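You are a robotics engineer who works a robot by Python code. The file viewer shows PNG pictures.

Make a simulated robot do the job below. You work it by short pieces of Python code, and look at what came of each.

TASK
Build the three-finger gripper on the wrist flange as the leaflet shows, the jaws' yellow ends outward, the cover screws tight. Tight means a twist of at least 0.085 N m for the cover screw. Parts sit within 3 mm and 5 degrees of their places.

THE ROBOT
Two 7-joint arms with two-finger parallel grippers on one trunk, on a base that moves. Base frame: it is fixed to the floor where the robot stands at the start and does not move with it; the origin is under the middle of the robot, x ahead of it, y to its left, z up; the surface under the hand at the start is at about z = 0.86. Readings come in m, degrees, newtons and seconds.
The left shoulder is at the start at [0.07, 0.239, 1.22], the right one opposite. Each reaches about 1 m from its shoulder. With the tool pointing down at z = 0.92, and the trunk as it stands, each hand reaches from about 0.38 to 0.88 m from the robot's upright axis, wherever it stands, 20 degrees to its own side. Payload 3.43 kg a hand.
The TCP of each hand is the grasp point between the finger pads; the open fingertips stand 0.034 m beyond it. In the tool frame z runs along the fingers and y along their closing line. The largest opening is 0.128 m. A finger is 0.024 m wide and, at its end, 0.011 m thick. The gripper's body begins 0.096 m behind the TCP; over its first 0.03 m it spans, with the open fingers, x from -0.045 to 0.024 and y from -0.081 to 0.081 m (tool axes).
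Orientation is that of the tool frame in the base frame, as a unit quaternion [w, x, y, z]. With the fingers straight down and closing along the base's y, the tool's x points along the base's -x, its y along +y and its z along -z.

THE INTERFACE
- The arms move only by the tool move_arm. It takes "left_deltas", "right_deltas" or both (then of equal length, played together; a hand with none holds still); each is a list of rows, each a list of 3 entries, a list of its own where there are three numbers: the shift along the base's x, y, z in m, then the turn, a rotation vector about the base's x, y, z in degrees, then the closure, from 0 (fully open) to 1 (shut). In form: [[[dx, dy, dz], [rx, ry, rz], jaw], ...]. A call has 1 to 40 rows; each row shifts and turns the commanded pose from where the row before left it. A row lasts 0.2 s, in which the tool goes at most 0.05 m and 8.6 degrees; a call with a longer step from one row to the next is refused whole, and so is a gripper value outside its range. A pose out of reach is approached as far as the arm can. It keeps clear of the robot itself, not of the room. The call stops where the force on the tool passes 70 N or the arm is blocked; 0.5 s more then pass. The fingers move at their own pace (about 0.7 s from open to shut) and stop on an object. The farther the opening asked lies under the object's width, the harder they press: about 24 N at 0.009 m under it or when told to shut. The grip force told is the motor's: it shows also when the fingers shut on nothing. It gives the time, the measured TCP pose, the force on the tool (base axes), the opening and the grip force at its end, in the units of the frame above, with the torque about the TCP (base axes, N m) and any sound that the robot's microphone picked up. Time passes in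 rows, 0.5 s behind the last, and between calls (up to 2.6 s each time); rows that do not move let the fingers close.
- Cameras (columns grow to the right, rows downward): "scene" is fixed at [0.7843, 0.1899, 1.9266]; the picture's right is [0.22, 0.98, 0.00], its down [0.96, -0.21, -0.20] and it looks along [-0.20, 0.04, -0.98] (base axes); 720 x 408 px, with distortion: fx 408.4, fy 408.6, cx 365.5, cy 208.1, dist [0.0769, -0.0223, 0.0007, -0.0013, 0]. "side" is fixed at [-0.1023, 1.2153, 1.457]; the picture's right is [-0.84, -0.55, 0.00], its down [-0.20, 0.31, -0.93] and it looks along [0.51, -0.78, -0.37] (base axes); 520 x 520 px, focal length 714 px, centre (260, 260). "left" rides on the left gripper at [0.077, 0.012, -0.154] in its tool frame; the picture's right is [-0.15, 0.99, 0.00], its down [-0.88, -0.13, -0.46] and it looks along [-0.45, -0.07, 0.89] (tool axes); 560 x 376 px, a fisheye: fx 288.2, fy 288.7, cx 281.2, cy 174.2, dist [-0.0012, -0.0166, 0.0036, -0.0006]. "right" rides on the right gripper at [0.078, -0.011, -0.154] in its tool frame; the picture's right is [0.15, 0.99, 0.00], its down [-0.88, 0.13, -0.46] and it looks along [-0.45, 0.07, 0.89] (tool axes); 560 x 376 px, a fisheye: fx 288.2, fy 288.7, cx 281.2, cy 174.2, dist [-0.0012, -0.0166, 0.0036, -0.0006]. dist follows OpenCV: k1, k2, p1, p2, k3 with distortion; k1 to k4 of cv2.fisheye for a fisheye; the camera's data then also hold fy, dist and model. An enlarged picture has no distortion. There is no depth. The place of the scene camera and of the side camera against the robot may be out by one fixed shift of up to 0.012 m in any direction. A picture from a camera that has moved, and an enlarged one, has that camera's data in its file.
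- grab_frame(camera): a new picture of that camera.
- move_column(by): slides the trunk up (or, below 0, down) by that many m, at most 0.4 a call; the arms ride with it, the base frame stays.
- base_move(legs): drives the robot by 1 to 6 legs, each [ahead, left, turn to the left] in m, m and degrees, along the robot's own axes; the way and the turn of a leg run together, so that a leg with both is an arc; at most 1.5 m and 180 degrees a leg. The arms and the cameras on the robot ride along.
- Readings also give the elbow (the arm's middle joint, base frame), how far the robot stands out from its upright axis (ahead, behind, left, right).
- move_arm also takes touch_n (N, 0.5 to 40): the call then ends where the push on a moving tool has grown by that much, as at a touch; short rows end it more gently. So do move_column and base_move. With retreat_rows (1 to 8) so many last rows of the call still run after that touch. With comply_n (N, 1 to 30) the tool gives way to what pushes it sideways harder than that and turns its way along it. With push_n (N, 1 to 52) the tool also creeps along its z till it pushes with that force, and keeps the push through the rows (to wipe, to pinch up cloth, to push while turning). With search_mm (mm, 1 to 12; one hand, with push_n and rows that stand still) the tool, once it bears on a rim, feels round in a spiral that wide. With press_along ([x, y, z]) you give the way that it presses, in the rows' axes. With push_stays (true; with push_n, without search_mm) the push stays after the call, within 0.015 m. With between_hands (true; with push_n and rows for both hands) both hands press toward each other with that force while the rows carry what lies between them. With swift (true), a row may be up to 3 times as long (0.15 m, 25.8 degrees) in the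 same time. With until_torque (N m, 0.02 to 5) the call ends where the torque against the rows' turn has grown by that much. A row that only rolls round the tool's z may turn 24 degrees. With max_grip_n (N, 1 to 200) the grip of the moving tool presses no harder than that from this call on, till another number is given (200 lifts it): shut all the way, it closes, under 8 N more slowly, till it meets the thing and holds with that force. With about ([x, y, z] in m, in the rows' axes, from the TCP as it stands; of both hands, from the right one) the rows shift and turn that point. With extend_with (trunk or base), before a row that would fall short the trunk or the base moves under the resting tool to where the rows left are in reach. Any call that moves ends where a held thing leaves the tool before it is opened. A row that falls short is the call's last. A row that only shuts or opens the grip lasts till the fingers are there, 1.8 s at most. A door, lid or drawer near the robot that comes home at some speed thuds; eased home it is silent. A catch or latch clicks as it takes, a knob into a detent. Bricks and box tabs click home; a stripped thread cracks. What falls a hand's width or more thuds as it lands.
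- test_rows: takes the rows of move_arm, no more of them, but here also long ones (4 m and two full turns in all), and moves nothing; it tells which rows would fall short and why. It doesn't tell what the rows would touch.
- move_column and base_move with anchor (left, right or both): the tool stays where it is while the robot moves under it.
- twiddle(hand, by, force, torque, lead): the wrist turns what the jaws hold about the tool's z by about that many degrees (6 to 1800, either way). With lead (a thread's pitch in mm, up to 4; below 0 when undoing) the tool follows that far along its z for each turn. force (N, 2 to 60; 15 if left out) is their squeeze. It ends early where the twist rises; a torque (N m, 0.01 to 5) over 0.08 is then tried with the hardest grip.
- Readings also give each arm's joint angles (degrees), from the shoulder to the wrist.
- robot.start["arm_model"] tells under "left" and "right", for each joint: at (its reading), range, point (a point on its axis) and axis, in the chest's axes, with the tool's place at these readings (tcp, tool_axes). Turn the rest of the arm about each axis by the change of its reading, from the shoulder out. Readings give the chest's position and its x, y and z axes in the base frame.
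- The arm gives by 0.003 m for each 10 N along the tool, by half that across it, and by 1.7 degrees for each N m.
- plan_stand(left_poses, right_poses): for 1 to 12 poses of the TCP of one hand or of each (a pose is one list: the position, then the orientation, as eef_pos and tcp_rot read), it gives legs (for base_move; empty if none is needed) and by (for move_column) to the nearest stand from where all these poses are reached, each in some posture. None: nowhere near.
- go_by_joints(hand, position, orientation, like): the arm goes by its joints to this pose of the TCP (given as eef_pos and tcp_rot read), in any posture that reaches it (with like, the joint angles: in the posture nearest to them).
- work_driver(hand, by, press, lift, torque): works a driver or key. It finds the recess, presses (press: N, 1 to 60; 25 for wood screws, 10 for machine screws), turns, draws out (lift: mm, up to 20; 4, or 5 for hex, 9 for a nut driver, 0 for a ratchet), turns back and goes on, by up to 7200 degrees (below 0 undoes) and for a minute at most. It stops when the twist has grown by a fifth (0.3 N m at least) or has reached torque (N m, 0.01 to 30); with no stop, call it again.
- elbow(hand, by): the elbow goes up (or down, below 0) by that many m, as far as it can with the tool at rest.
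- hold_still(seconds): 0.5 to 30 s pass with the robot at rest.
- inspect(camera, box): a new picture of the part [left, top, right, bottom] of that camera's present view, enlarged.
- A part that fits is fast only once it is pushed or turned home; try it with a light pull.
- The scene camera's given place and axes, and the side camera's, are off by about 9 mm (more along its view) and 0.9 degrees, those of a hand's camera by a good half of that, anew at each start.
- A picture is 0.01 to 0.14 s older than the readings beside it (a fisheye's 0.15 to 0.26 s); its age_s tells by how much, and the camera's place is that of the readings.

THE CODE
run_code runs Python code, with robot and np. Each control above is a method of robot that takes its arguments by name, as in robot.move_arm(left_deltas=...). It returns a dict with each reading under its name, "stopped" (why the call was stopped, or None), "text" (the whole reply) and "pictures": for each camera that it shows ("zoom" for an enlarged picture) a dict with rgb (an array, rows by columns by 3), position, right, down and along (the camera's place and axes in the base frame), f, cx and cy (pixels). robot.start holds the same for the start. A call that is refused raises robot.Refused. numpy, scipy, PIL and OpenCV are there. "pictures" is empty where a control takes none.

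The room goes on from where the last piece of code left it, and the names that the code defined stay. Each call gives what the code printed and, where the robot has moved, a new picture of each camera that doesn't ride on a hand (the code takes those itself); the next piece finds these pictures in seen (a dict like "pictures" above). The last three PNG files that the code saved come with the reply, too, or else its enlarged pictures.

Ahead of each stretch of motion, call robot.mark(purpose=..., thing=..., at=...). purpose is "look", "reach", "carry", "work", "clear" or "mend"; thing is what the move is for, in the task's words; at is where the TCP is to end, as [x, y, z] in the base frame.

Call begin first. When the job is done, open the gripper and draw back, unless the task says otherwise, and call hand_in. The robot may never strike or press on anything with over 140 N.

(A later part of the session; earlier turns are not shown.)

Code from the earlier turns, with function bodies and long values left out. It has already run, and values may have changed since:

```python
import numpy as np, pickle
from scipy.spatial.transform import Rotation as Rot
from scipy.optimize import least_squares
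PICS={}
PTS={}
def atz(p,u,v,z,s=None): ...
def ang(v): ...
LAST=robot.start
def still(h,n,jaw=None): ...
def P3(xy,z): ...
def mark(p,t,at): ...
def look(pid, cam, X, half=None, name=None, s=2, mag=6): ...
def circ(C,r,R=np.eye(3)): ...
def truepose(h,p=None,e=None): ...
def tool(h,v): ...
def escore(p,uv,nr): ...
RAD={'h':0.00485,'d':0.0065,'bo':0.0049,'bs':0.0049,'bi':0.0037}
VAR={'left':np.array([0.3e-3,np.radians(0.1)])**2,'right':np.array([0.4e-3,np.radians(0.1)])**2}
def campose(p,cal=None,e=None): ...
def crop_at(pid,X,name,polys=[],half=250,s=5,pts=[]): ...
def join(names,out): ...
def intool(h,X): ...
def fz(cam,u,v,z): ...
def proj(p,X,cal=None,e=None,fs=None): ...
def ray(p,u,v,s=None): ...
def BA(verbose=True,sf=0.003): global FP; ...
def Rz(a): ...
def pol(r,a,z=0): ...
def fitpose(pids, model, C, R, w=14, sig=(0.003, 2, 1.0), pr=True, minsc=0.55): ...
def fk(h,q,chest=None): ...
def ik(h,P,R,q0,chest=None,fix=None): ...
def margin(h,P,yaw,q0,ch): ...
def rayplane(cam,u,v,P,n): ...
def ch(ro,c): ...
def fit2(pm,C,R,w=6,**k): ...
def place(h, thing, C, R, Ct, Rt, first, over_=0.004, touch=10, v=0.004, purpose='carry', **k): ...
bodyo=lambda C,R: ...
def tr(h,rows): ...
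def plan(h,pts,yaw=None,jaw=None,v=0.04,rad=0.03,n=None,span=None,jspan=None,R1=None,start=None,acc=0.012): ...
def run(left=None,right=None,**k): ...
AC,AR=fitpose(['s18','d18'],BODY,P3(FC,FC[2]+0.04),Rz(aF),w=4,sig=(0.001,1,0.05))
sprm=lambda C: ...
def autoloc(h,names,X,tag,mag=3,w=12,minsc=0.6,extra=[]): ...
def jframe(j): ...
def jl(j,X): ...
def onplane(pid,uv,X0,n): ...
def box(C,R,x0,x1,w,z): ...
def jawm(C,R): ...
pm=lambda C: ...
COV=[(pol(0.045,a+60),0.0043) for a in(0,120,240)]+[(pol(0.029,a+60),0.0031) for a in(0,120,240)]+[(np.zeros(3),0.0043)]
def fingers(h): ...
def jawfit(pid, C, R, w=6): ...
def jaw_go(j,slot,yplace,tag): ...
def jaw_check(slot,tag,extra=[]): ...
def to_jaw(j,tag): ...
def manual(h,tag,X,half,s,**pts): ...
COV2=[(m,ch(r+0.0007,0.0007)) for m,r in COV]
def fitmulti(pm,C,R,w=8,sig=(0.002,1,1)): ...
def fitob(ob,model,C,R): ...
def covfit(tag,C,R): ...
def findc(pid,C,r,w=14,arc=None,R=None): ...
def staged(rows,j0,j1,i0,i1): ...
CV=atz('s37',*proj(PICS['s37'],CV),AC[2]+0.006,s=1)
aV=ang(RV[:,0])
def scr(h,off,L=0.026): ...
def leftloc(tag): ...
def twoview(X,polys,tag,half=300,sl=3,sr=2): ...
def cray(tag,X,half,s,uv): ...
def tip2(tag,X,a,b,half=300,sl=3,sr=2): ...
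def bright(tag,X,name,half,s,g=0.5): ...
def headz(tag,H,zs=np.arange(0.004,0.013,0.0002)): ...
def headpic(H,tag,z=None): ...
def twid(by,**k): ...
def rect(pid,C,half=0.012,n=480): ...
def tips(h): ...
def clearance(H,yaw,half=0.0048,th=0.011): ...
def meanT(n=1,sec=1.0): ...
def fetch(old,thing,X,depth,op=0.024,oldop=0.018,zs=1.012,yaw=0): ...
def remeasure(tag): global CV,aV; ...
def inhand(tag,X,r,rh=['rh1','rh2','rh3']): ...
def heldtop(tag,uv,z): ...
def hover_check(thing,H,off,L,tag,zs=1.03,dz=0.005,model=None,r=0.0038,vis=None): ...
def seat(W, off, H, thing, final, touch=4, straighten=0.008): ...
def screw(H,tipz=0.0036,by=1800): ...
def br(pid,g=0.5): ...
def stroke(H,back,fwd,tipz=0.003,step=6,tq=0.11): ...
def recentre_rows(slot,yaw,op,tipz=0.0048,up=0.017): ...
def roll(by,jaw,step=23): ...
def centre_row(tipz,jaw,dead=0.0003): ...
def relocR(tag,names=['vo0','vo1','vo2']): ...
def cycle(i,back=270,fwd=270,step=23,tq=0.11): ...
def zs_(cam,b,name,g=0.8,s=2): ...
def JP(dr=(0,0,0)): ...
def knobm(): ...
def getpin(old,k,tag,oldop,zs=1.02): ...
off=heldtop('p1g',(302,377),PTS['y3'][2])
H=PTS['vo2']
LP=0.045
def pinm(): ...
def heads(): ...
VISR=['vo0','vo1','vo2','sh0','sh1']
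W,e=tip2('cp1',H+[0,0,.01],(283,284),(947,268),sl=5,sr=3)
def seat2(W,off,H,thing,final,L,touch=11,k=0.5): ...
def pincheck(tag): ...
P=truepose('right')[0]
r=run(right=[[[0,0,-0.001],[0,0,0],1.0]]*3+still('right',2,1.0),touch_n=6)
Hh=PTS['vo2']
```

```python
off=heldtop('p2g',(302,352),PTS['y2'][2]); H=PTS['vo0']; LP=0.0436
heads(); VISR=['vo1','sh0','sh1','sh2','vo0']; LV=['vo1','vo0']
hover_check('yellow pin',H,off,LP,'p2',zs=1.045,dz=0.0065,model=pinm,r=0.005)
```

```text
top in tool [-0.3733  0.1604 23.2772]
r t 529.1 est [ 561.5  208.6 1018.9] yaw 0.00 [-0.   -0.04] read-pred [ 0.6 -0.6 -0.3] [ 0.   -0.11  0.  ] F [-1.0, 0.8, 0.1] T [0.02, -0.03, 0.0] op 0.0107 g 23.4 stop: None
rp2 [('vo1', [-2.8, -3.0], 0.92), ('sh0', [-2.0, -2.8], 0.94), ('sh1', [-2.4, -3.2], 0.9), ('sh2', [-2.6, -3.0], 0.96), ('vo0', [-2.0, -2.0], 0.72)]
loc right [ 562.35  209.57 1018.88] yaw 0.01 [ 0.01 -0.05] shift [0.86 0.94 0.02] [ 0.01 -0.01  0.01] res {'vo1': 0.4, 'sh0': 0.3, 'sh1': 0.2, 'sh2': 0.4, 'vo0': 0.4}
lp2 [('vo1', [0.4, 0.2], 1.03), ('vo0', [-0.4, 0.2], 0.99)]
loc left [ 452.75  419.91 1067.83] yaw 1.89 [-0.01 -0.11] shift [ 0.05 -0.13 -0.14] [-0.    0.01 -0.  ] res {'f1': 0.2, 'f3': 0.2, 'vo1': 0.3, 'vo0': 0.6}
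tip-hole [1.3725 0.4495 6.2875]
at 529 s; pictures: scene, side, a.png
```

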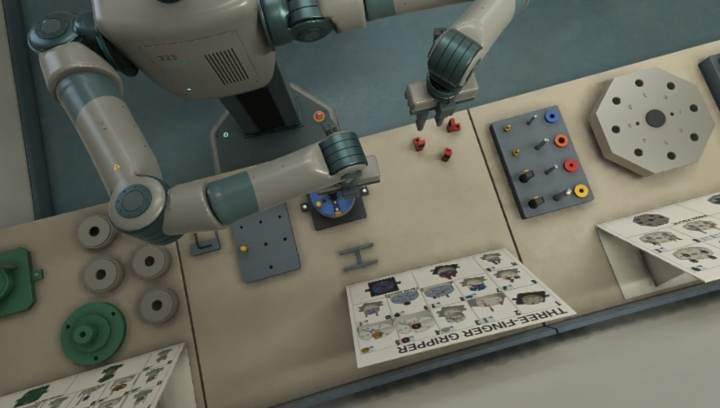

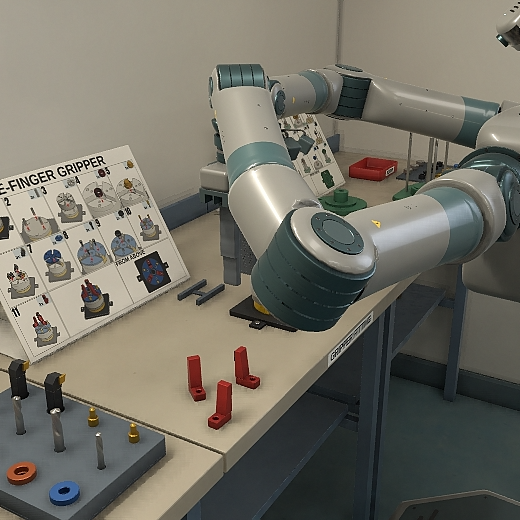

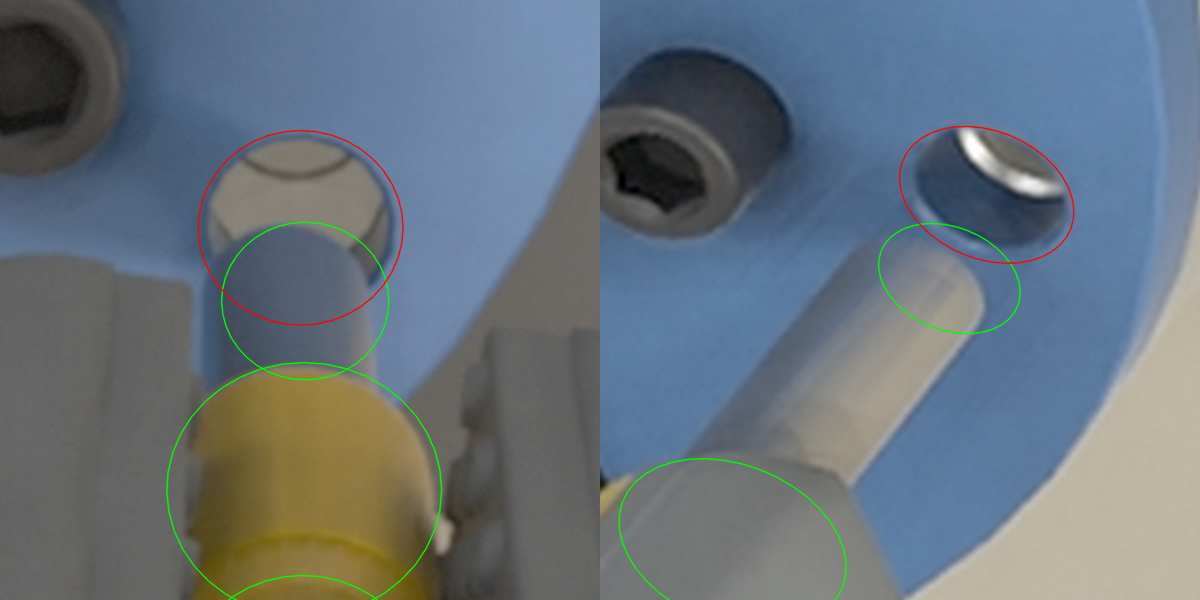

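```python
W,e=tip2('cp2',H+[0,0,.01],(287,303),(919,291),sl=5,sr=3); print((W-H)*1000,e,intool('right',W)*1000, off*1000)
X=H+[0,0,0.01]; pl=[circ(W,0.004)]
crop_at('cp2h',X,'t1.png',pl,half=300,s=3); crop_at('cp2l',X,'t2.png',pl,half=300,s=5); join(['t1.png','t2.png'],'b.png')
assert max(e)<0.4 and np.linalg.norm((W-H)[:2])<0.002
r=seat2(W,off,H,'yellow pin',0.0135,LP,touch=11)
VAR['right'][0]=2e-6; VISR=['vo1','sh0','sh1','sh2']; pincheck('p2d')
```

```text
[ 1.0193 -0.4815  7.7563] [0.01 0.01] [-0.0212 -0.5307 65.408 ] [-0.3733  0.4    23.2772]
r t 532.5 est [560.8 209.4 987.4] yaw 0.00 [ 0.16 -0.32] read-pred [0. 0. 0.] [ 0.22 -0.4  -0.01] F [-0.5, 0.8, 1.0] T [-0.05, 0.0, -0.01] op 0.0106 g 24.4 stop: stopped in row 13 (right hand): the force on the tool changed by as much as was asked; the commanded pose now lies on the row's line, as far along as the tool got
   >> stopped in row 13 (right hand): the force on the tool changed by as much as was asked; the commanded pose now lies on the row's line, as far along as the tool got
sank 31.5 of 36.4
p2d [('vo1', [0.8, -0.0], 0.82), ('sh1', [1.0, -0.6], 0.89), ('sh2', [0.8, -0.6], 0.95)]
loc right [560.87 209.21 987.85] yaw 0.02 [ 0.15 -0.31] shift [ 0.07 -0.19  0.45] [-0.    0.01  0.02] res {'vo1': 0.3, 'sh1': 0.3, 'sh2': 0.1}
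top over cover [-0.0385  0.1335 18.854 ]
at 532 s; pictures: scene, side, b.png, a.png
```

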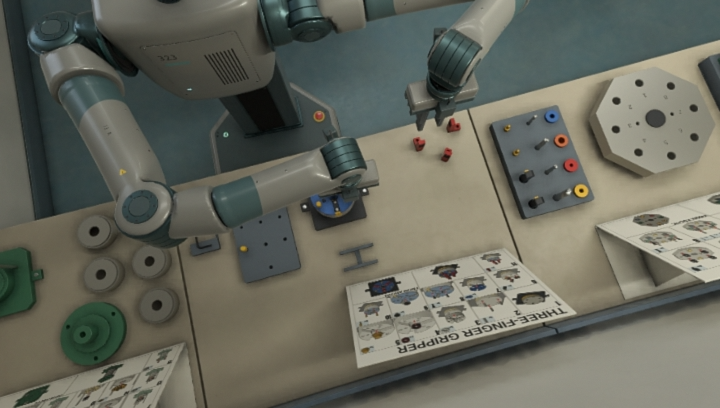

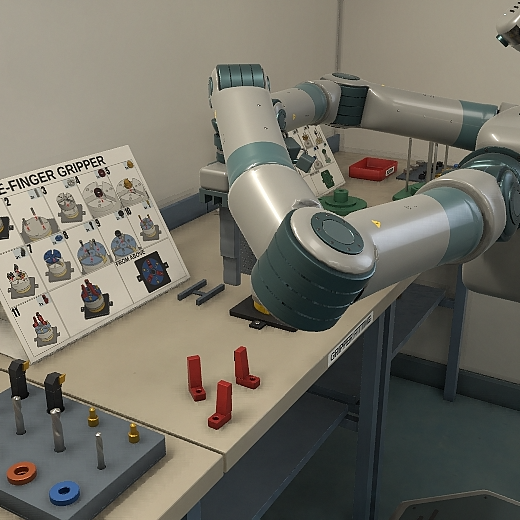

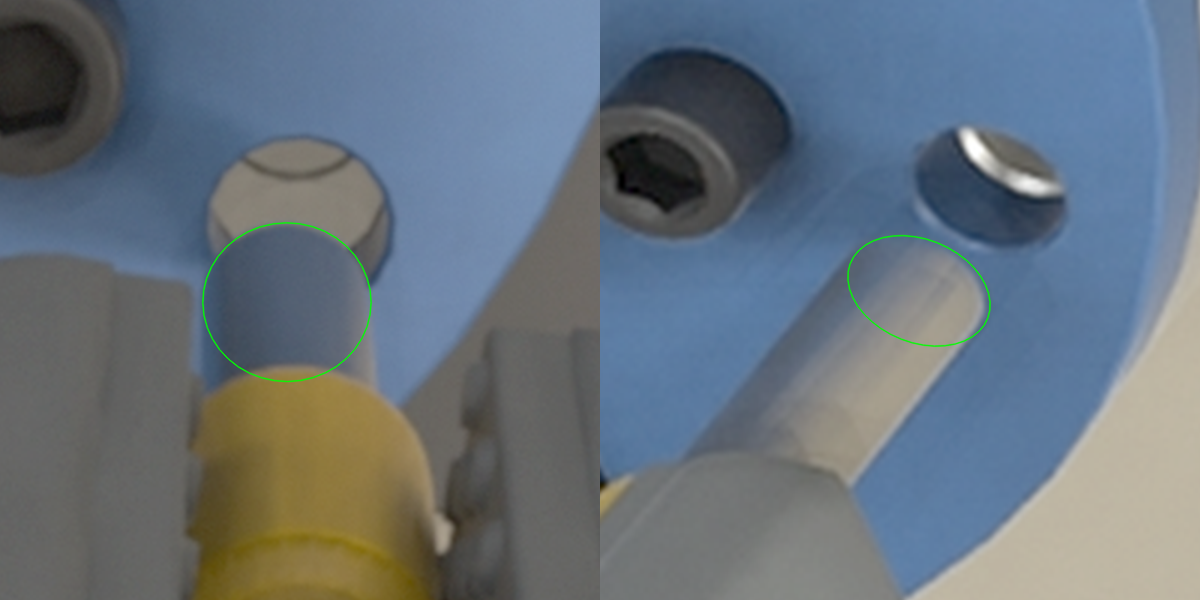

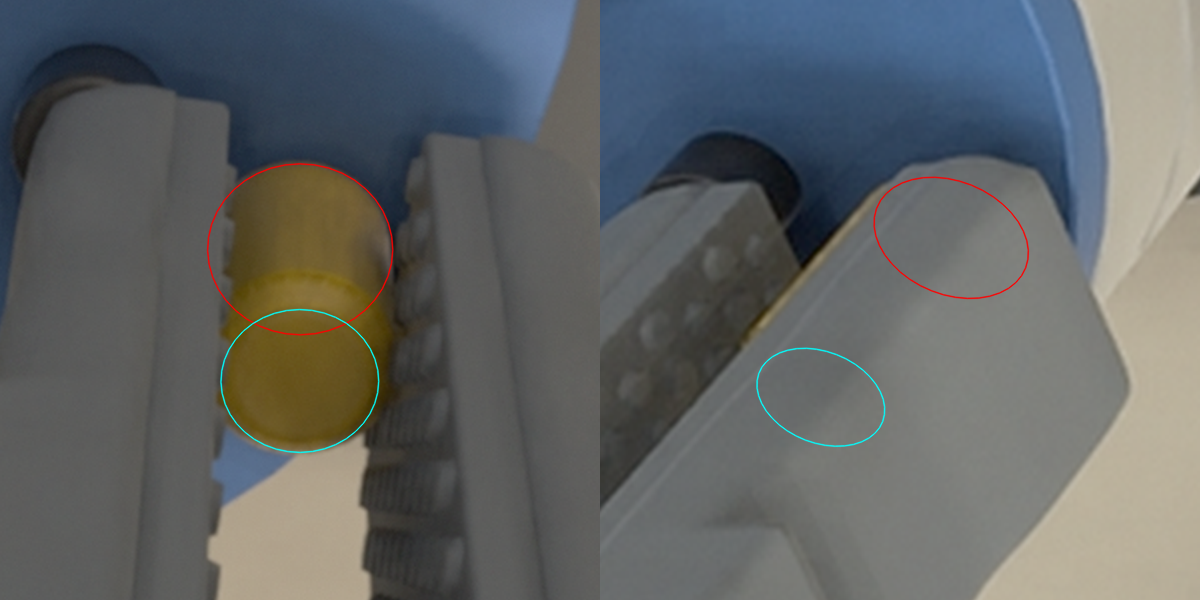

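```python
FREE=[1]
def remeasure(tag):
    global CV,aV
    look(tag,'scene',AC); mod=[COV2[i] for i in FREE]+[(COV[3+i][0]+np.array([0,0,0.006]),RAD['sh']) for i in range(3)]
    C,R=fitmulti([(tag,mod)],CV,Rz(aV),w=4,sig=(0.002,2,0.01)); CV=atz(tag,*proj(PICS[tag],C),AC[2]+0.006,s=1); aV=ang(R[:,0]); print('cover',(CV-AC)*1000,aV)
    for i in range(3): PTS['vo%d'%i]=CV+Rz(aV)@COV[i][0]; PTS['vi%d'%i]=CV+Rz(aV)@COV[3+i][0]
    PTS['vc']=CV.copy(); heads()
getpin('yellow pin','y1','p3g',0.017,zs=1.022)
LV=['vo1','sh0','sh1']; leftloc('p3gl'); br('p3gl',0.7)
crop_at('p3gl',AC,'c.png',sum([[(circ(PTS[k],0.006),(255,0,0)),(circ(PTS[k]+[0,0,0.02],0.0047),(0,255,255))] for k in('vo0','vo2')],[]),half=450,s=2)
```

```text
r t 533.0 est [560.8 209.2 987.8] yaw 0.02 [ 0.16 -0.31] read-pred [-0.5 -0.3 -0.4] [ 0.08 -0.03 -0.02] F [0.0, 0.0, -0.9] T [-0.02, 0.0, -0.01] op 0.0166 g 0.2 stop: None
r t 536.8 est [622.3 -76.1 930.3] yaw 0.04 [-0.    0.04] read-pred [-1.  -0.6  0.8] [-0.    0.11  0.11] F [-0.2, -0.2, 0.6] T [-0.04, 0.05, 0.0] op 0.0105 g 23.6 stop: None
p3g [('rs1', [-2.8, 1.2], np.float64(1.5)), ('rs2', [-3.6, 1.2], np.float64(1.54)), ('rs3', [-4.4, 0.8], np.float64(1.58)), ('rh1', [-3.4, 2.0], np.float64(1.28)), ('rh2', [-4.4, 2.2], np.float64(1.4)), ('rh3', [-5.8, 1.8], np.float64(1.49))]
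loc right [621.59 -74.98 931.21] yaw 0.03 [0.08 0.1 ] shift [-0.69  1.11  0.95] [ 0.08  0.06 -0.01] res {'rs1': 0.2, 'rs2': 0.3, 'rs3': 0.2, 'rh1': 0.3, 'rh2': 0.1, 'rh3': 0.5}
in tool [-1.5608 -0.6637 24.0869]
fit [540.83 169.3  945.07] yaw 3.12 zaxis [-0.  0.] res [0.4, 0.2, 0.1, 0.3]
cover [ 0.8743 -0.3734  6.    ] 3.118241373508108
p3gl [('vo1', [1.2, 0.2], 1.05), ('sh0', [0.6, -0.8], 1.01), ('sh1', [1.2, -0.8], 1.0)]
loc left [ 452.74  419.85 1068.1 ] yaw 1.88 [-0.02 -0.11] shift [-0.02 -0.06  0.27] [-0.01 -0.   -0.01] res {'f1': 0.2, 'f3': 0.2, 'vo1': 0.7, 'sh0': 0.4, 'sh1': 0.3}
at 537 s; pictures: scene, side, a.png, b.png, c.png
```

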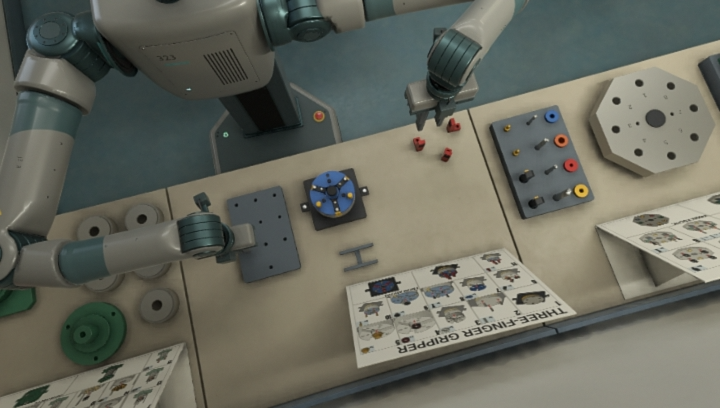

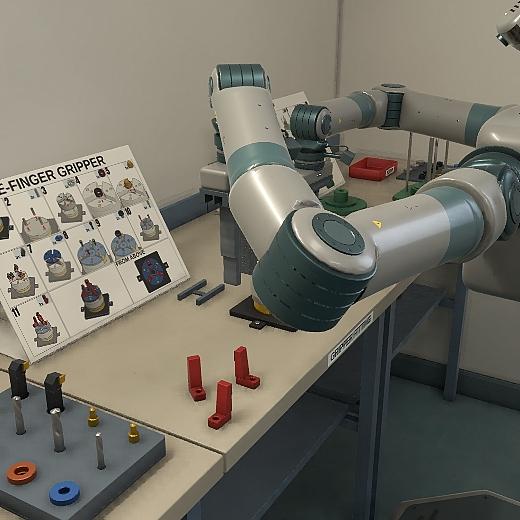

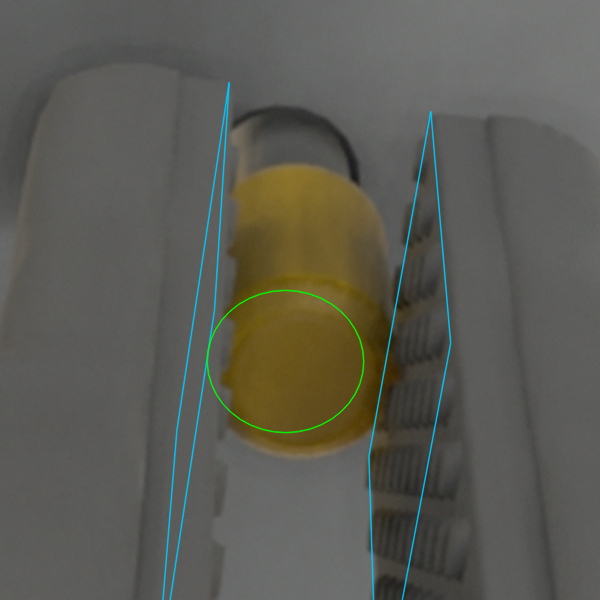

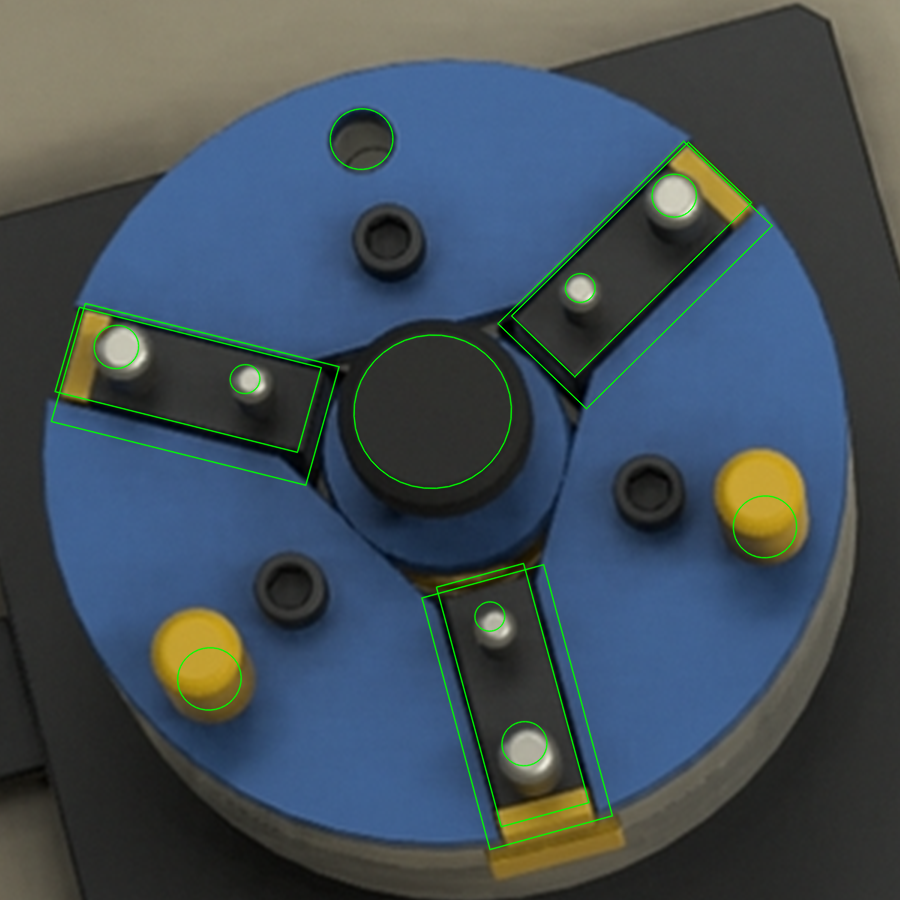

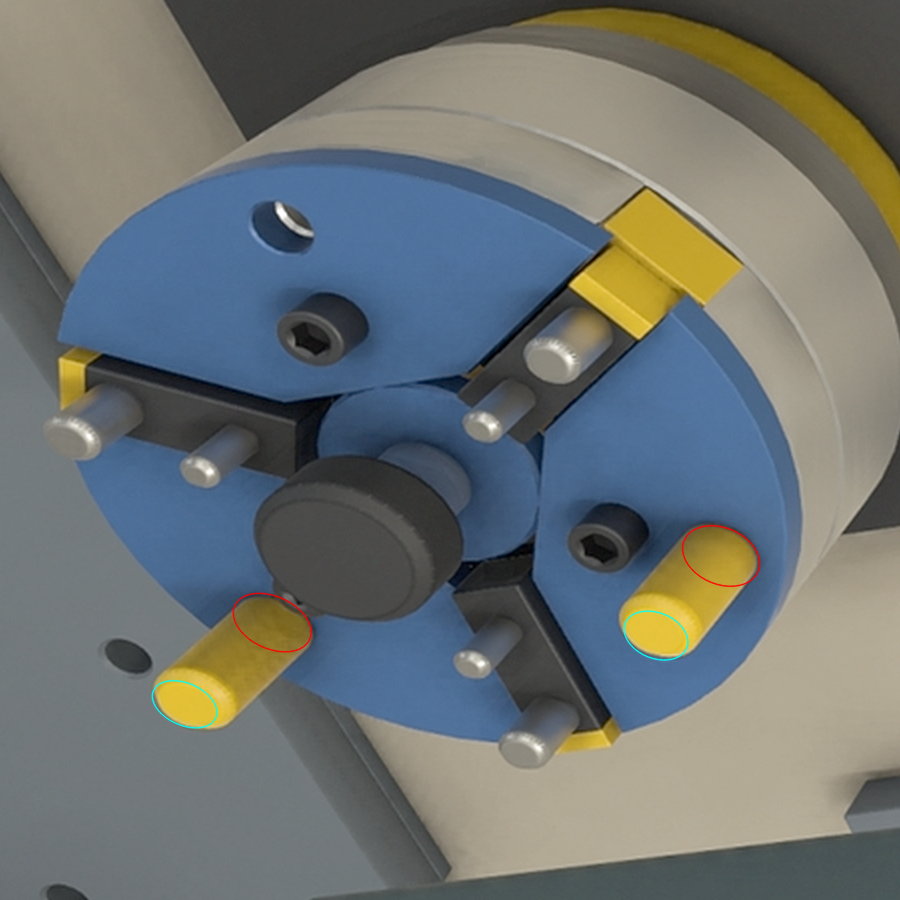

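```python
off=heldtop('p3g',(301,375),PTS['y1'][2]); H=PTS['vo1']; LP=0.0433
VISR=['vo1','sh0','sh1','sh2']; LV=['vo1','sh0','sh1']
hover_check('yellow pin',H,off,LP,'p3',zs=1.045,dz=0.0065,model=pinm,r=0.005)
```

```text
top in tool [-2.2561  0.3827 24.0871]
r t 540.3 est [ 494.8  165.1 1017.9] yaw 0.04 [-0.04  0.04] read-pred [ 1.2 -1.7 -2.1] [-0.11  0.11  0.11] F [0.6, 1.2, 0.0] T [-0.02, -0.02, 0.01] op 0.0105 g 24.0 stop: None
rp3 [('vo1', [-0.0, 1.4], 0.75)]
loc right [ 494.36  165.03 1017.73] yaw 0.04 [-0.05  0.06] shift [-0.43 -0.07 -0.15] [-0.    0.01  0.  ] res {'vo1': 0.1}
lp3 [('vo1', [-1.0, 1.4], 0.92), ('sh0', [-1.0, 0.4], 1.0), ('sh1', [-0.4, 0.6], 0.94)]
loc left [ 452.55  420.08 1067.96] yaw 1.89 [-0.02 -0.11] shift [-0.19  0.23 -0.14] [-0.    0.    0.01] res {'f1': 0.2, 'f3': 0.2, 'vo1': 0.6, 'sh0': 0.5, 'sh1': 0.4}
tip-hole [ 0.4865 -1.4906  4.6177]
at 540 s; pictures: scene, side, a.png
```

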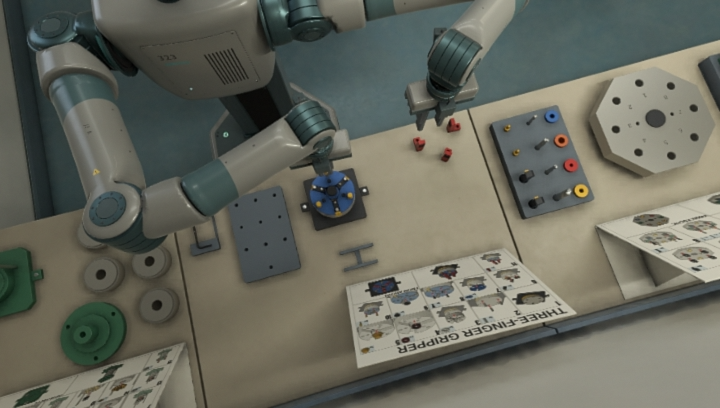

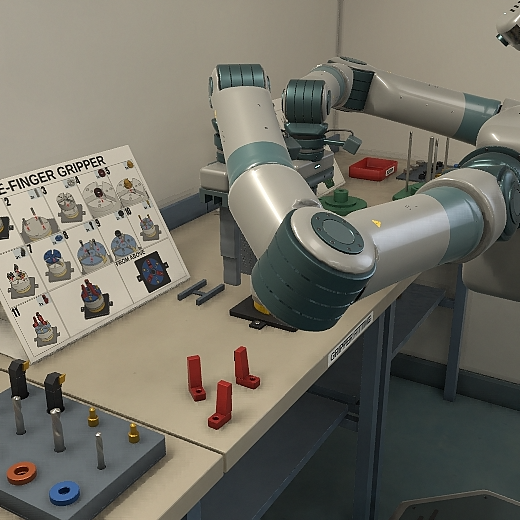

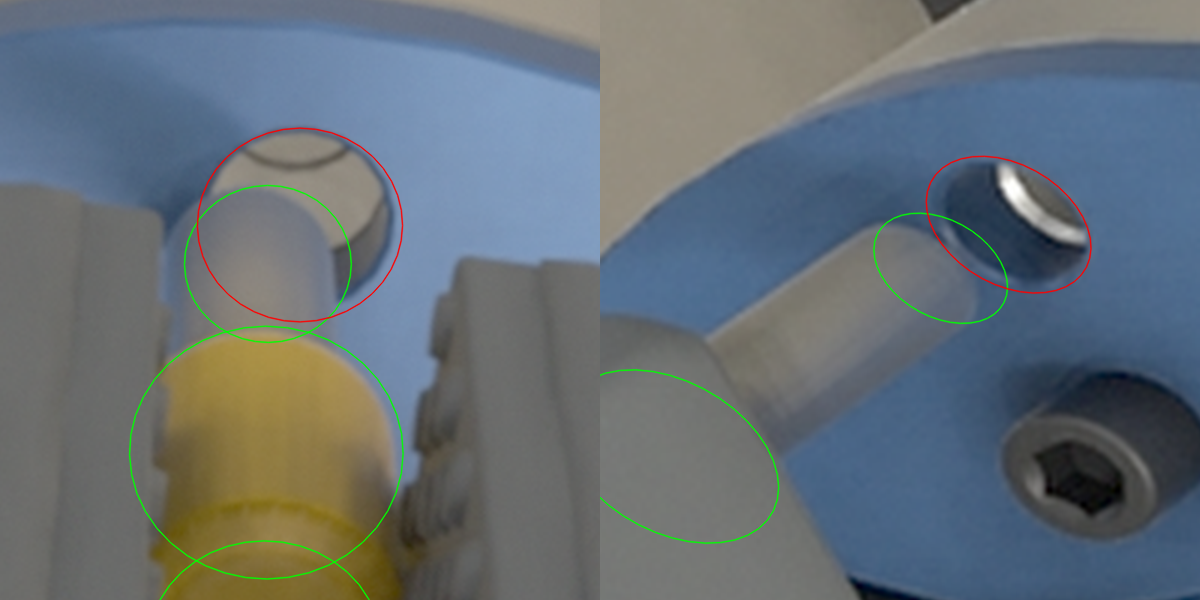

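```python
W,e=tip2('cp3',H+[0,0,.01],(251,271),(914,279),sl=5,sr=3); print((W-H)*1000,e,intool('right',W)*1000, off*1000)
X=H+[0,0,0.01]; pl=[circ(W,0.004)]
crop_at('cp3h',X,'t1.png',pl,half=300,s=3); crop_at('cp3l',X,'t2.png',pl,half=300,s=5); join(['t1.png','t2.png'],'b.png')
assert max(e)<0.4 and np.linalg.norm((W-H)[:2])<0.003
r=seat2(W,off,H,'yellow pin',0.0135,LP,touch=11,k=0.3)
VAR['right'][0]=2e-6; print('top over cover',(tool('right',off)-H)*1000)
tag='p3d'; look(tag+'l','left',AC,mag=6); br(tag+'l',0.7); look(tag+'h','right',H,mag=6); br(tag+'h',0.7); X=H+[0,0,0.008]
pl=[(circ(H,0.006),(255,0,0)),(circ(H+[0,0,0.02],0.0047),(0,255,255))]
crop_at(tag+'h',X,'t1.png',pl,half=300,s=2); crop_at(tag+'l',X,'t2.png',pl,half=300,s=4); join(['t1.png','t2.png'],'a.png')
```

```text
[ 0.4385 -2.3075  5.9182] [0.01 0.01] [-2.2062 -0.4179 66.0873] [-2.2561  0.4    24.0871]
r t 543.0 est [494.7 166.  987.6] yaw 0.02 [ 0. -0.] read-pred [ 0.7 -0.5  4.3] [-0.    0.    0.11] F [-0.2, -0.1, 10.5] T [0.03, -0.05, 0.01] op 0.0104 g 24.1 stop: None
sank 30.1 of 34.4
top over cover [ 0.8977 -0.4703 17.7944]
at 543 s; pictures: scene, side, b.png, a.png
```

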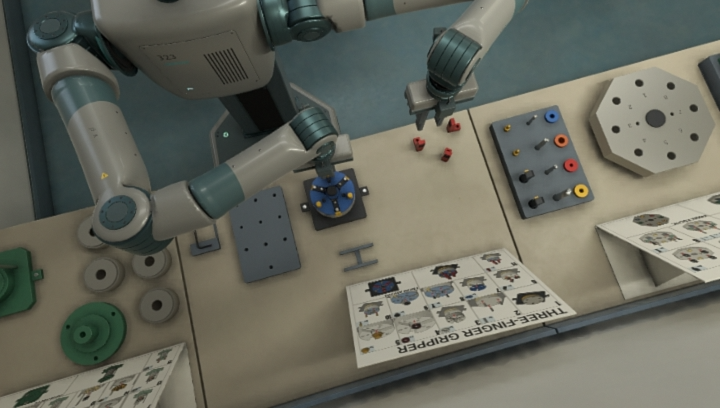

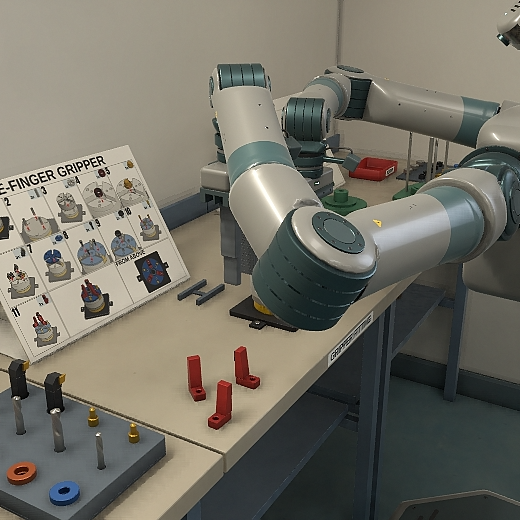

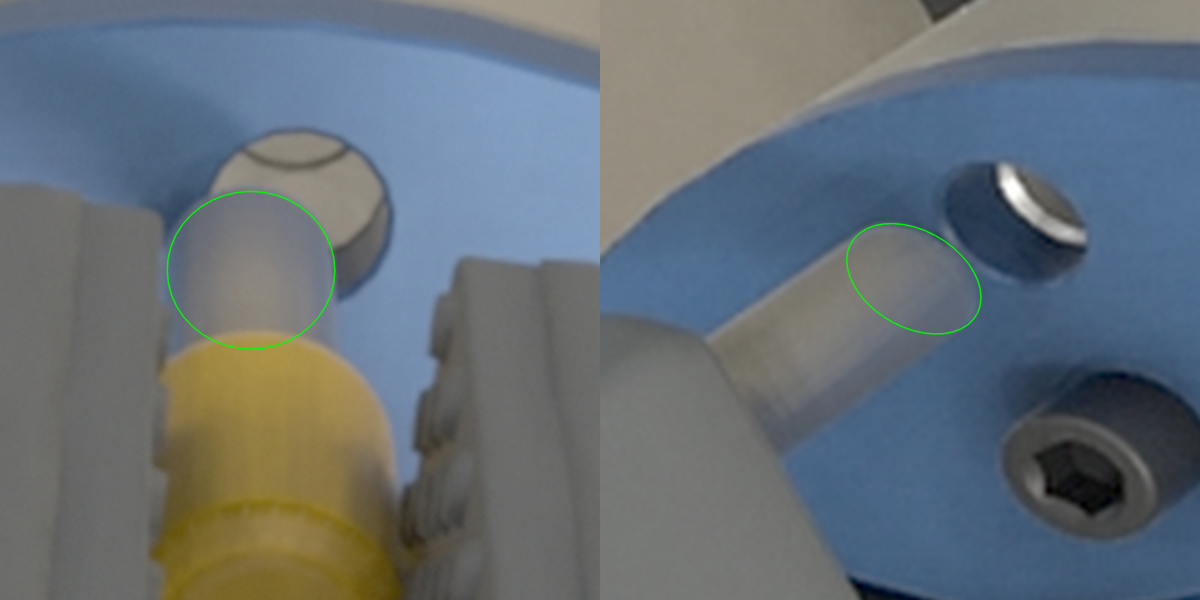

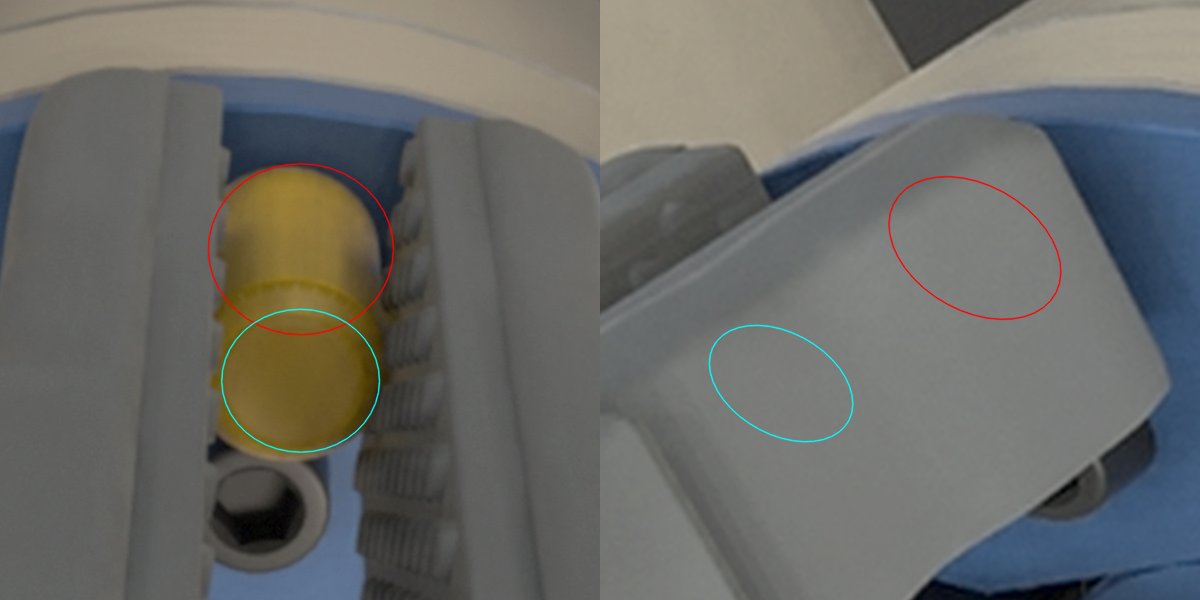

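```python
FD={'f1':181.6,'f3':153.,'f2':90.}
def redm(C,R,w=0.00825,xo=0.009,xi=-0.027,hf=0.012,xt=-0.017,ht=0.057):
    # C: foot hole centre at the foot's underside; x outward
    P=lambda a: C+np.array(a)@R.T
    o=[box(C,R,xi,xo,w,0),box(C,R,xi,xt,w,ht),box(C,R,-0.011,xo,w,hf),circ(C+R@[0,0,hf],0.0043,R)]
    for s in(1,-1): o+=[P([[xi,s*w,0],[xi,s*w,ht]]),P([[xo,s*w,0],[xo,s*w,hf]])]
    return o
RC={k:P3(PTS[k],0.860) for k in FD}
pl=sum([redm(RC[k],Rz(FD[k])) for k in FD],[])
Xc=np.array([0.445,0.48,0.885])
look('rfl','left',RC['f1']+[0.01,0,0.03],mag=5); br('rfl',0.7); crop_at('rfl',RC['f1']+[0.01,0,0.03],'t1.png',[],half=350,s=2); crop_at('rfl',RC['f1']+[0.01,0,0.03],'t2.png',pl,half=350,s=2); join(['t1.png','t2.png'],'a.png')
look('rfd','side',Xc,mag=5); br('rfd',0.7); crop_at('rfd',Xc,'b.png',pl,half=520,s=2)
look('rfs','scene',Xc,mag=6); br('rfs',0.7); crop_at('rfs',Xc,'c.png',pl,half=520,s=3)
```

```text
at 543 s; pictures: a.png, b.png, c.png
```

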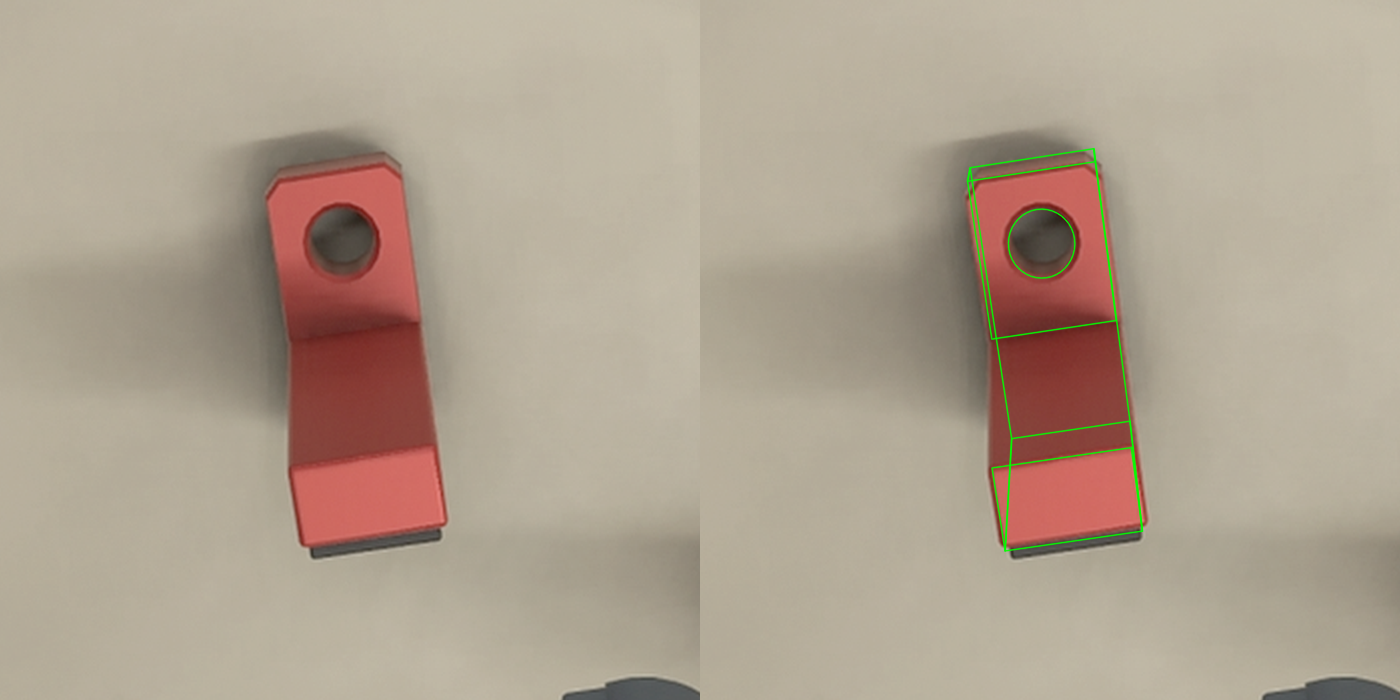

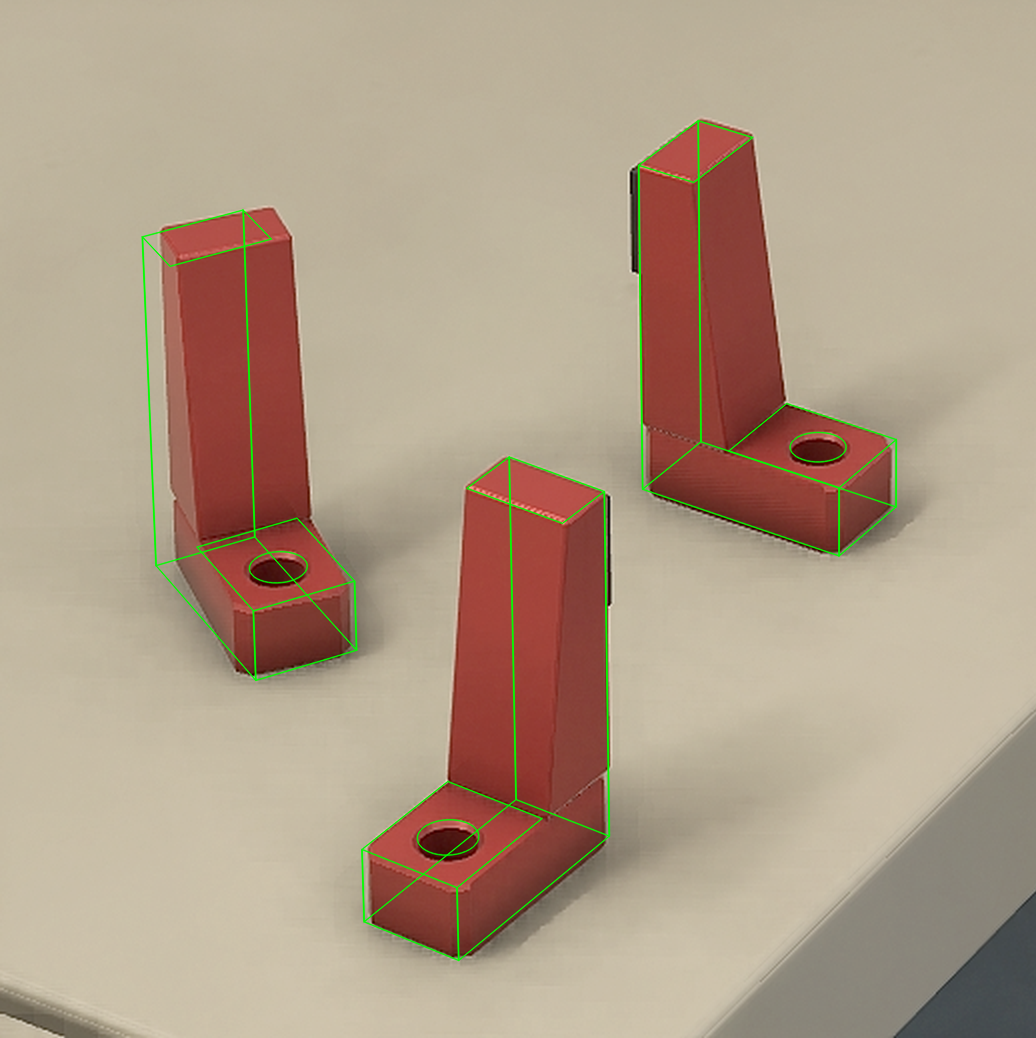

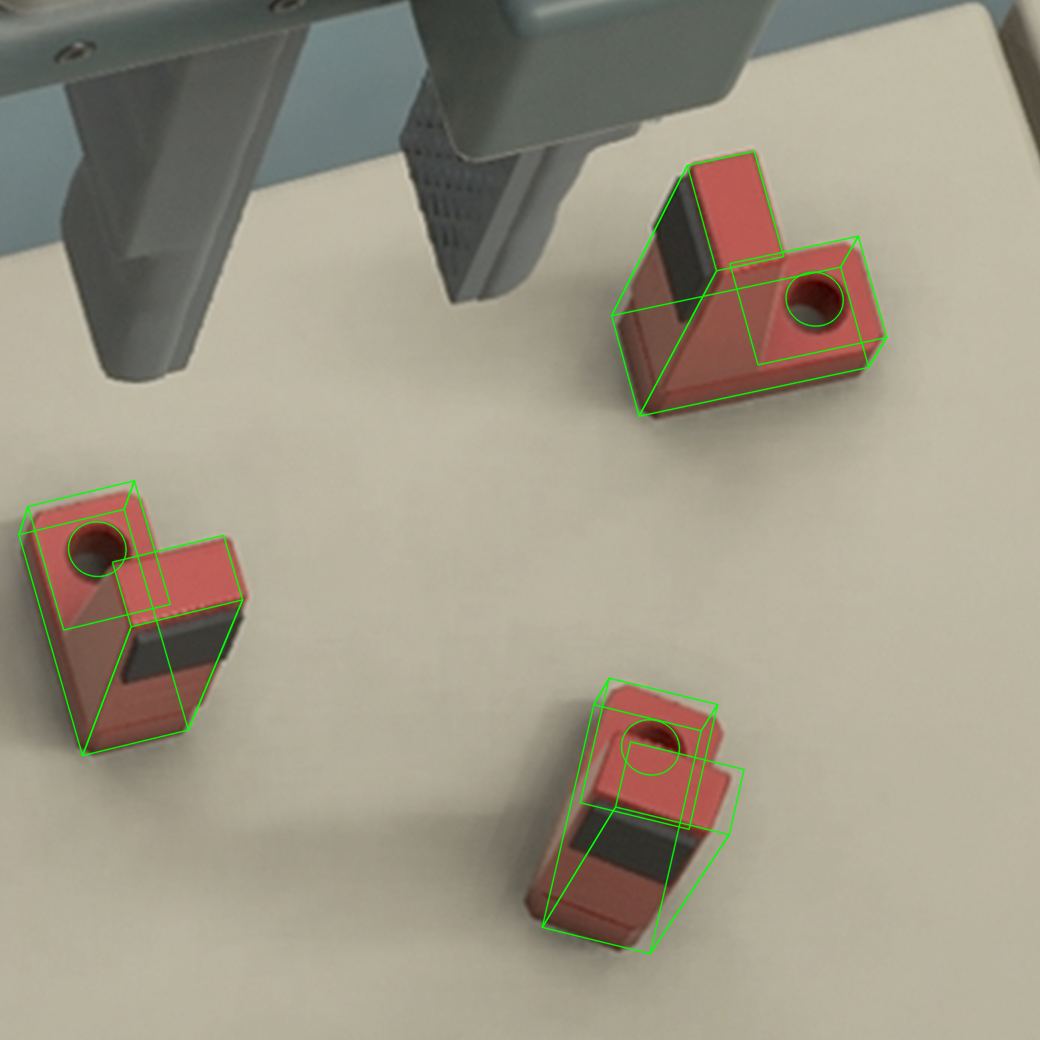

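```python
SH=dict(w=0.0086,xo=0.0088,xi=-0.0267,hf=0.0118,xc=-0.011,xt=-0.017,ht=0.0572,rh=0.0049)
def red_edges(S=None):
    S=SH if S is None else S; w,xo,xi,hf,xc,xt,ht,rh=[S[k] for k in('w','xo','xi','hf','xc','xt','ht','rh')]; c=0.002; E=[]
    E+=[([xi,-w,ht],[xi,w,ht]),([xt,-w,ht],[xt,w,ht]),([xo,-w+c,hf],[xo,w-c,hf]),([xc,-w,hf],[xc,w,hf]),([xo,-w+c,0],[xo,w-c,0]),([xi,-w+c,0],[xi,w-c,0])]
    for s in(w,-w): E+=[([xi,s,ht],[xt,s,ht]),([xc,s,hf],[xt,s,ht]),([xi,s,hf],[xi,s,ht-0.021]),([xc,s,hf],[xo-c,s,hf]),([xi+c,s,0],[xo-c,s,0])]
    P=[];T_=[]
    for a,b in E:
        a=np.array(a);b=np.array(b); n=int(np.clip(round(np.linalg.norm(b-a)/0.0015),5,14)) if S is SH or True else 8; n=8 if np.linalg.norm(b-a)<0.0135 else 12 if np.linalg.norm(b-a)<0.022 else 16
        for t in np.linspace(0.1,0.9,n): P.append(a+(b-a)*t); T_.append((b-a)/np.linalg.norm(b-a))
    for t in np.linspace(0,2*np.pi,28,endpoint=False): P.append([rh*np.cos(t),rh*np.sin(t),hf]); T_.append([-np.sin(t),np.cos(t),0])
    return np.array(P),np.array(T_)
def boxpl(lo,hi):
    A=np.r_[np.eye(3),-np.eye(3)]; return A,np.r_[hi,-np.array(lo)]
def hits(P,o,A,b):
    # does the segment from P to the eye o pass through the convex body A x<=b
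    D=o-P; den=D@A.T; num=b-P@A.T
    with np.errstate(divide='ignore',invalid='ignore'): t=num/den
    t0=np.where(den<0,t,-np.inf).max(1).clip(0); t1=np.where(den>0,t,np.inf).min(1).clip(None,1); return t1>t0
def red_vis(p,C,R,P,hand=None):
    S=SH; e=0.0003; o=(campose(p)[0]-C)@R
    A,b=boxpl([S['xi']+e,-S['w']+e,e],[S['xo']-e,S['w']-e,S['hf']-e]); v=~hits(P,o,A,b)
    A,b=boxpl([S['xi']+e,-S['w']+e,S['hf']-0.001],[S['xc'],S['w']-e,S['ht']-e]); n=np.array([S['ht']-S['hf'],0,S['xc']-S['xt']]); n/=np.linalg.norm(n)
    v&=~hits(P,o,np.r_[A,[n]],np.r_[b,n@[S['xc'],0,S['hf']]-e])
    W=C+P@R.T
    for h in([hand] if hand else []):
        Ph,Rh=truepose(h); Q=(W-Ph)@Rh; oo=(campose(p)[0]-Ph)@Rh; op=LAST[h+'_opening']/2
        for lo,hi in(([-0.0135,op-0.0005,-0.1],[0.0135,op+0.017,0.035]),([-0.0135,-op-0.017,-0.1],[0.0135,-op+0.0005,0.035]),([-0.047,-0.085,-0.145],[0.026,0.085,-0.09])):
            v&=~hits(Q,oo,*boxpl(lo,hi))
    uv=proj(p,W); Hh,Ww=p['rgb'].shape[:2]
    return v&(uv[:,0]>6)&(uv[:,0]<Ww-6)&(uv[:,1]>6)&(uv[:,1]<Hh-6)
def edge_obs(p,W,Tw,w):
    uv=proj(p,W); tg=proj(p,W+Tw*1e-4)-uv; nr=np.stack([tg[:,1],-tg[:,0]],1); nr/=np.linalg.norm(nr,axis=1)[:,None]+1e-12
    a=np.arange(-w,w+1e-6,0.25); sc=escore(p,uv[:,None]+a[None,:,None]*nr[:,None],np.repeat(nr[:,None],len(a),1))
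    k=(sc*np.exp(-0.5*(a/w)**2*0.6)).argmax(1); return uv+a[k][:,None]*nr,nr,sc[np.arange(len(k)),k]
def redfit(pids,C,R,hand=None,sig=(0.003,0.003,1e-5,0.01,0.01,8),ws=(8,5,3,2),pr=True,minsc=0.5):
    P,T_=red_edges(); C0,R0_=C.copy(),R.copy(); sg=np.r_[sig[:3],np.radians(sig[3:])]; e=np.zeros(6)
    for w in ws:
        ob=[]
        for pid in pids:
            p=PICS[pid]; v=red_vis(p,C,R,P,hand)
            if v.sum()==0: continue
            q,nr,s=edge_obs(p,C+P[v]@R.T,T_[v]@R.T,w); k=s>minsc; ob.append((p,P[v][k],q[k],nr[k]))
        pose=lambda e:(C0+e[:3],Rot.from_rotvec(e[3:]).as_matrix()@R0_)
        def f(e):
            C_,R_=pose(e); return np.concatenate([((proj(p,C_+m@R_.T)-q)*nr).sum(1)/1.0 for p,m,q,nr in ob]+[3*e/sg])
        s=least_squares(f,e,x_scale=0.001,loss='soft_l1',f_scale=max(0.7,w/3)); e=s.x; C,R=pose(e)
    if pr: print('red',(C*1000).round(2),'dir %.2f'%ang(R[:,0]),'lean',np.degrees(R[:2,2]).round(2),'n',[len(o[1]) for o in ob],'med',np.median(np.abs(s.fun[:-6])).round(2))
    return C,R
FD['f3']=146.5; RP={}
for k in FD: RP[k]=redfit(['rfd','rfs']+(['rfl'] if k=='f1' else []),RC[k],Rz(FD[k]),hand='left')
# shape
def shapefit():
    ks=list(SH); x0=np.array([SH[k] for k in ks]); P,T_=red_edges(); ob=[]
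    for k in FD:
        C,R=RP[k]
        for pid in ['rfd','rfs']+(['rfl'] if k=='f1' else []):
            p=PICS[pid]; v=np.where(red_vis(p,C,R,P,'left'))[0]; q,nr,s=edge_obs(p,C+P[v]@R.T,T_[v]@R.T,2.5); m=s>0.5; ob.append((p,C,R,v[m],q[m],nr[m]))
    def f(x):
        Q,_=red_edges(dict(zip(ks,x))); return np.concatenate([((proj(p,C+Q[v]@R.T)-q)*nr).sum(1) for p,C,R,v,q,nr in ob]+[(x-x0)/0.001])
    s=least_squares(f,x0,x_scale=0.001,loss='soft_l1'); SH.update(dict(zip(ks,s.x))); print({k:round(v*1000,2) for k,v in SH.items()})
for it in range(2):
    shapefit()
    for k in FD: RP[k]=redfit(['rfd','rfs']+(['rfl'] if k=='f1' else []),*RP[k],hand='left',ws=(3,2))
def redm(C,R): return [box(C,R,SH['xi'],SH['xo'],SH['w'],0),box(C,R,SH['xi'],SH['xt'],SH['w'],SH['ht']),box(C,R,SH['xc'],SH['xo'],SH['w'],SH['hf']),circ(C+R@[0,0,SH['hf']],SH['rh'],R)]
pl=sum([redm(*RP[k]) for k in FD],[])
crop_at('rfl',RC['f1']+[0.01,0,0.03],'a.png',pl,half=350,s=2); crop_at('rfd',Xc,'b.png',pl,half=520,s=2); crop_at('rfs',Xc,'c.png',pl,half=520,s=3)
```

```text
red [431.58 420.77 860.  ] dir -177.93 lean [-0.  0.] n [176, 162, 183] med 0.47
red [479.61 493.68 860.  ] dir 144.90 lean [-0.  0.] n [183, 147] med 0.4
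red [416.39 535.59 860.  ] dir 89.77 lean [-0.  0.] n [181, 156] med 0.48
{'w': np.float64(8.73), 'xo': np.float64(8.76), 'xi': np.float64(-26.64), 'hf': np.float64(11.58), 'xc': np.float64(-11.22), 'xt': np.float64(-16.97), 'ht': np.float64(57.17), 'rh': np.float64(4.79)}
red [431.58 420.77 860.  ] dir -178.18 lean [-0.  0.] n [177, 160, 184] med 0.43
red [479.57 493.61 860.  ] dir 144.99 lean [-0.  0.] n [184, 147] med 0.45
red [416.54 535.58 860.  ] dir 89.39 lean [-0.  0.] n [182, 155] med 0.42
{'w': np.float64(8.75), 'xo': np.float64(8.75), 'xi': np.float64(-26.64), 'hf': np.float64(11.54), 'xc': np.float64(-11.23), 'xt': np.float64(-16.97), 'ht': np.float64(57.17), 'rh': np.float64(4.77)}
red [431.57 420.77 860.  ] dir -178.24 lean [-0.  0.] n [177, 160, 184] med 0.28
red [479.53 493.6  860.  ] dir 145.03 lean [-0.  0.] n [184, 147] med 0.47
red [416.57 535.58 860.  ] dir 89.28 lean [-0.  0.] n [182, 156] med 0.41
at 543 s; pictures: a.png, b.png, c.png
```

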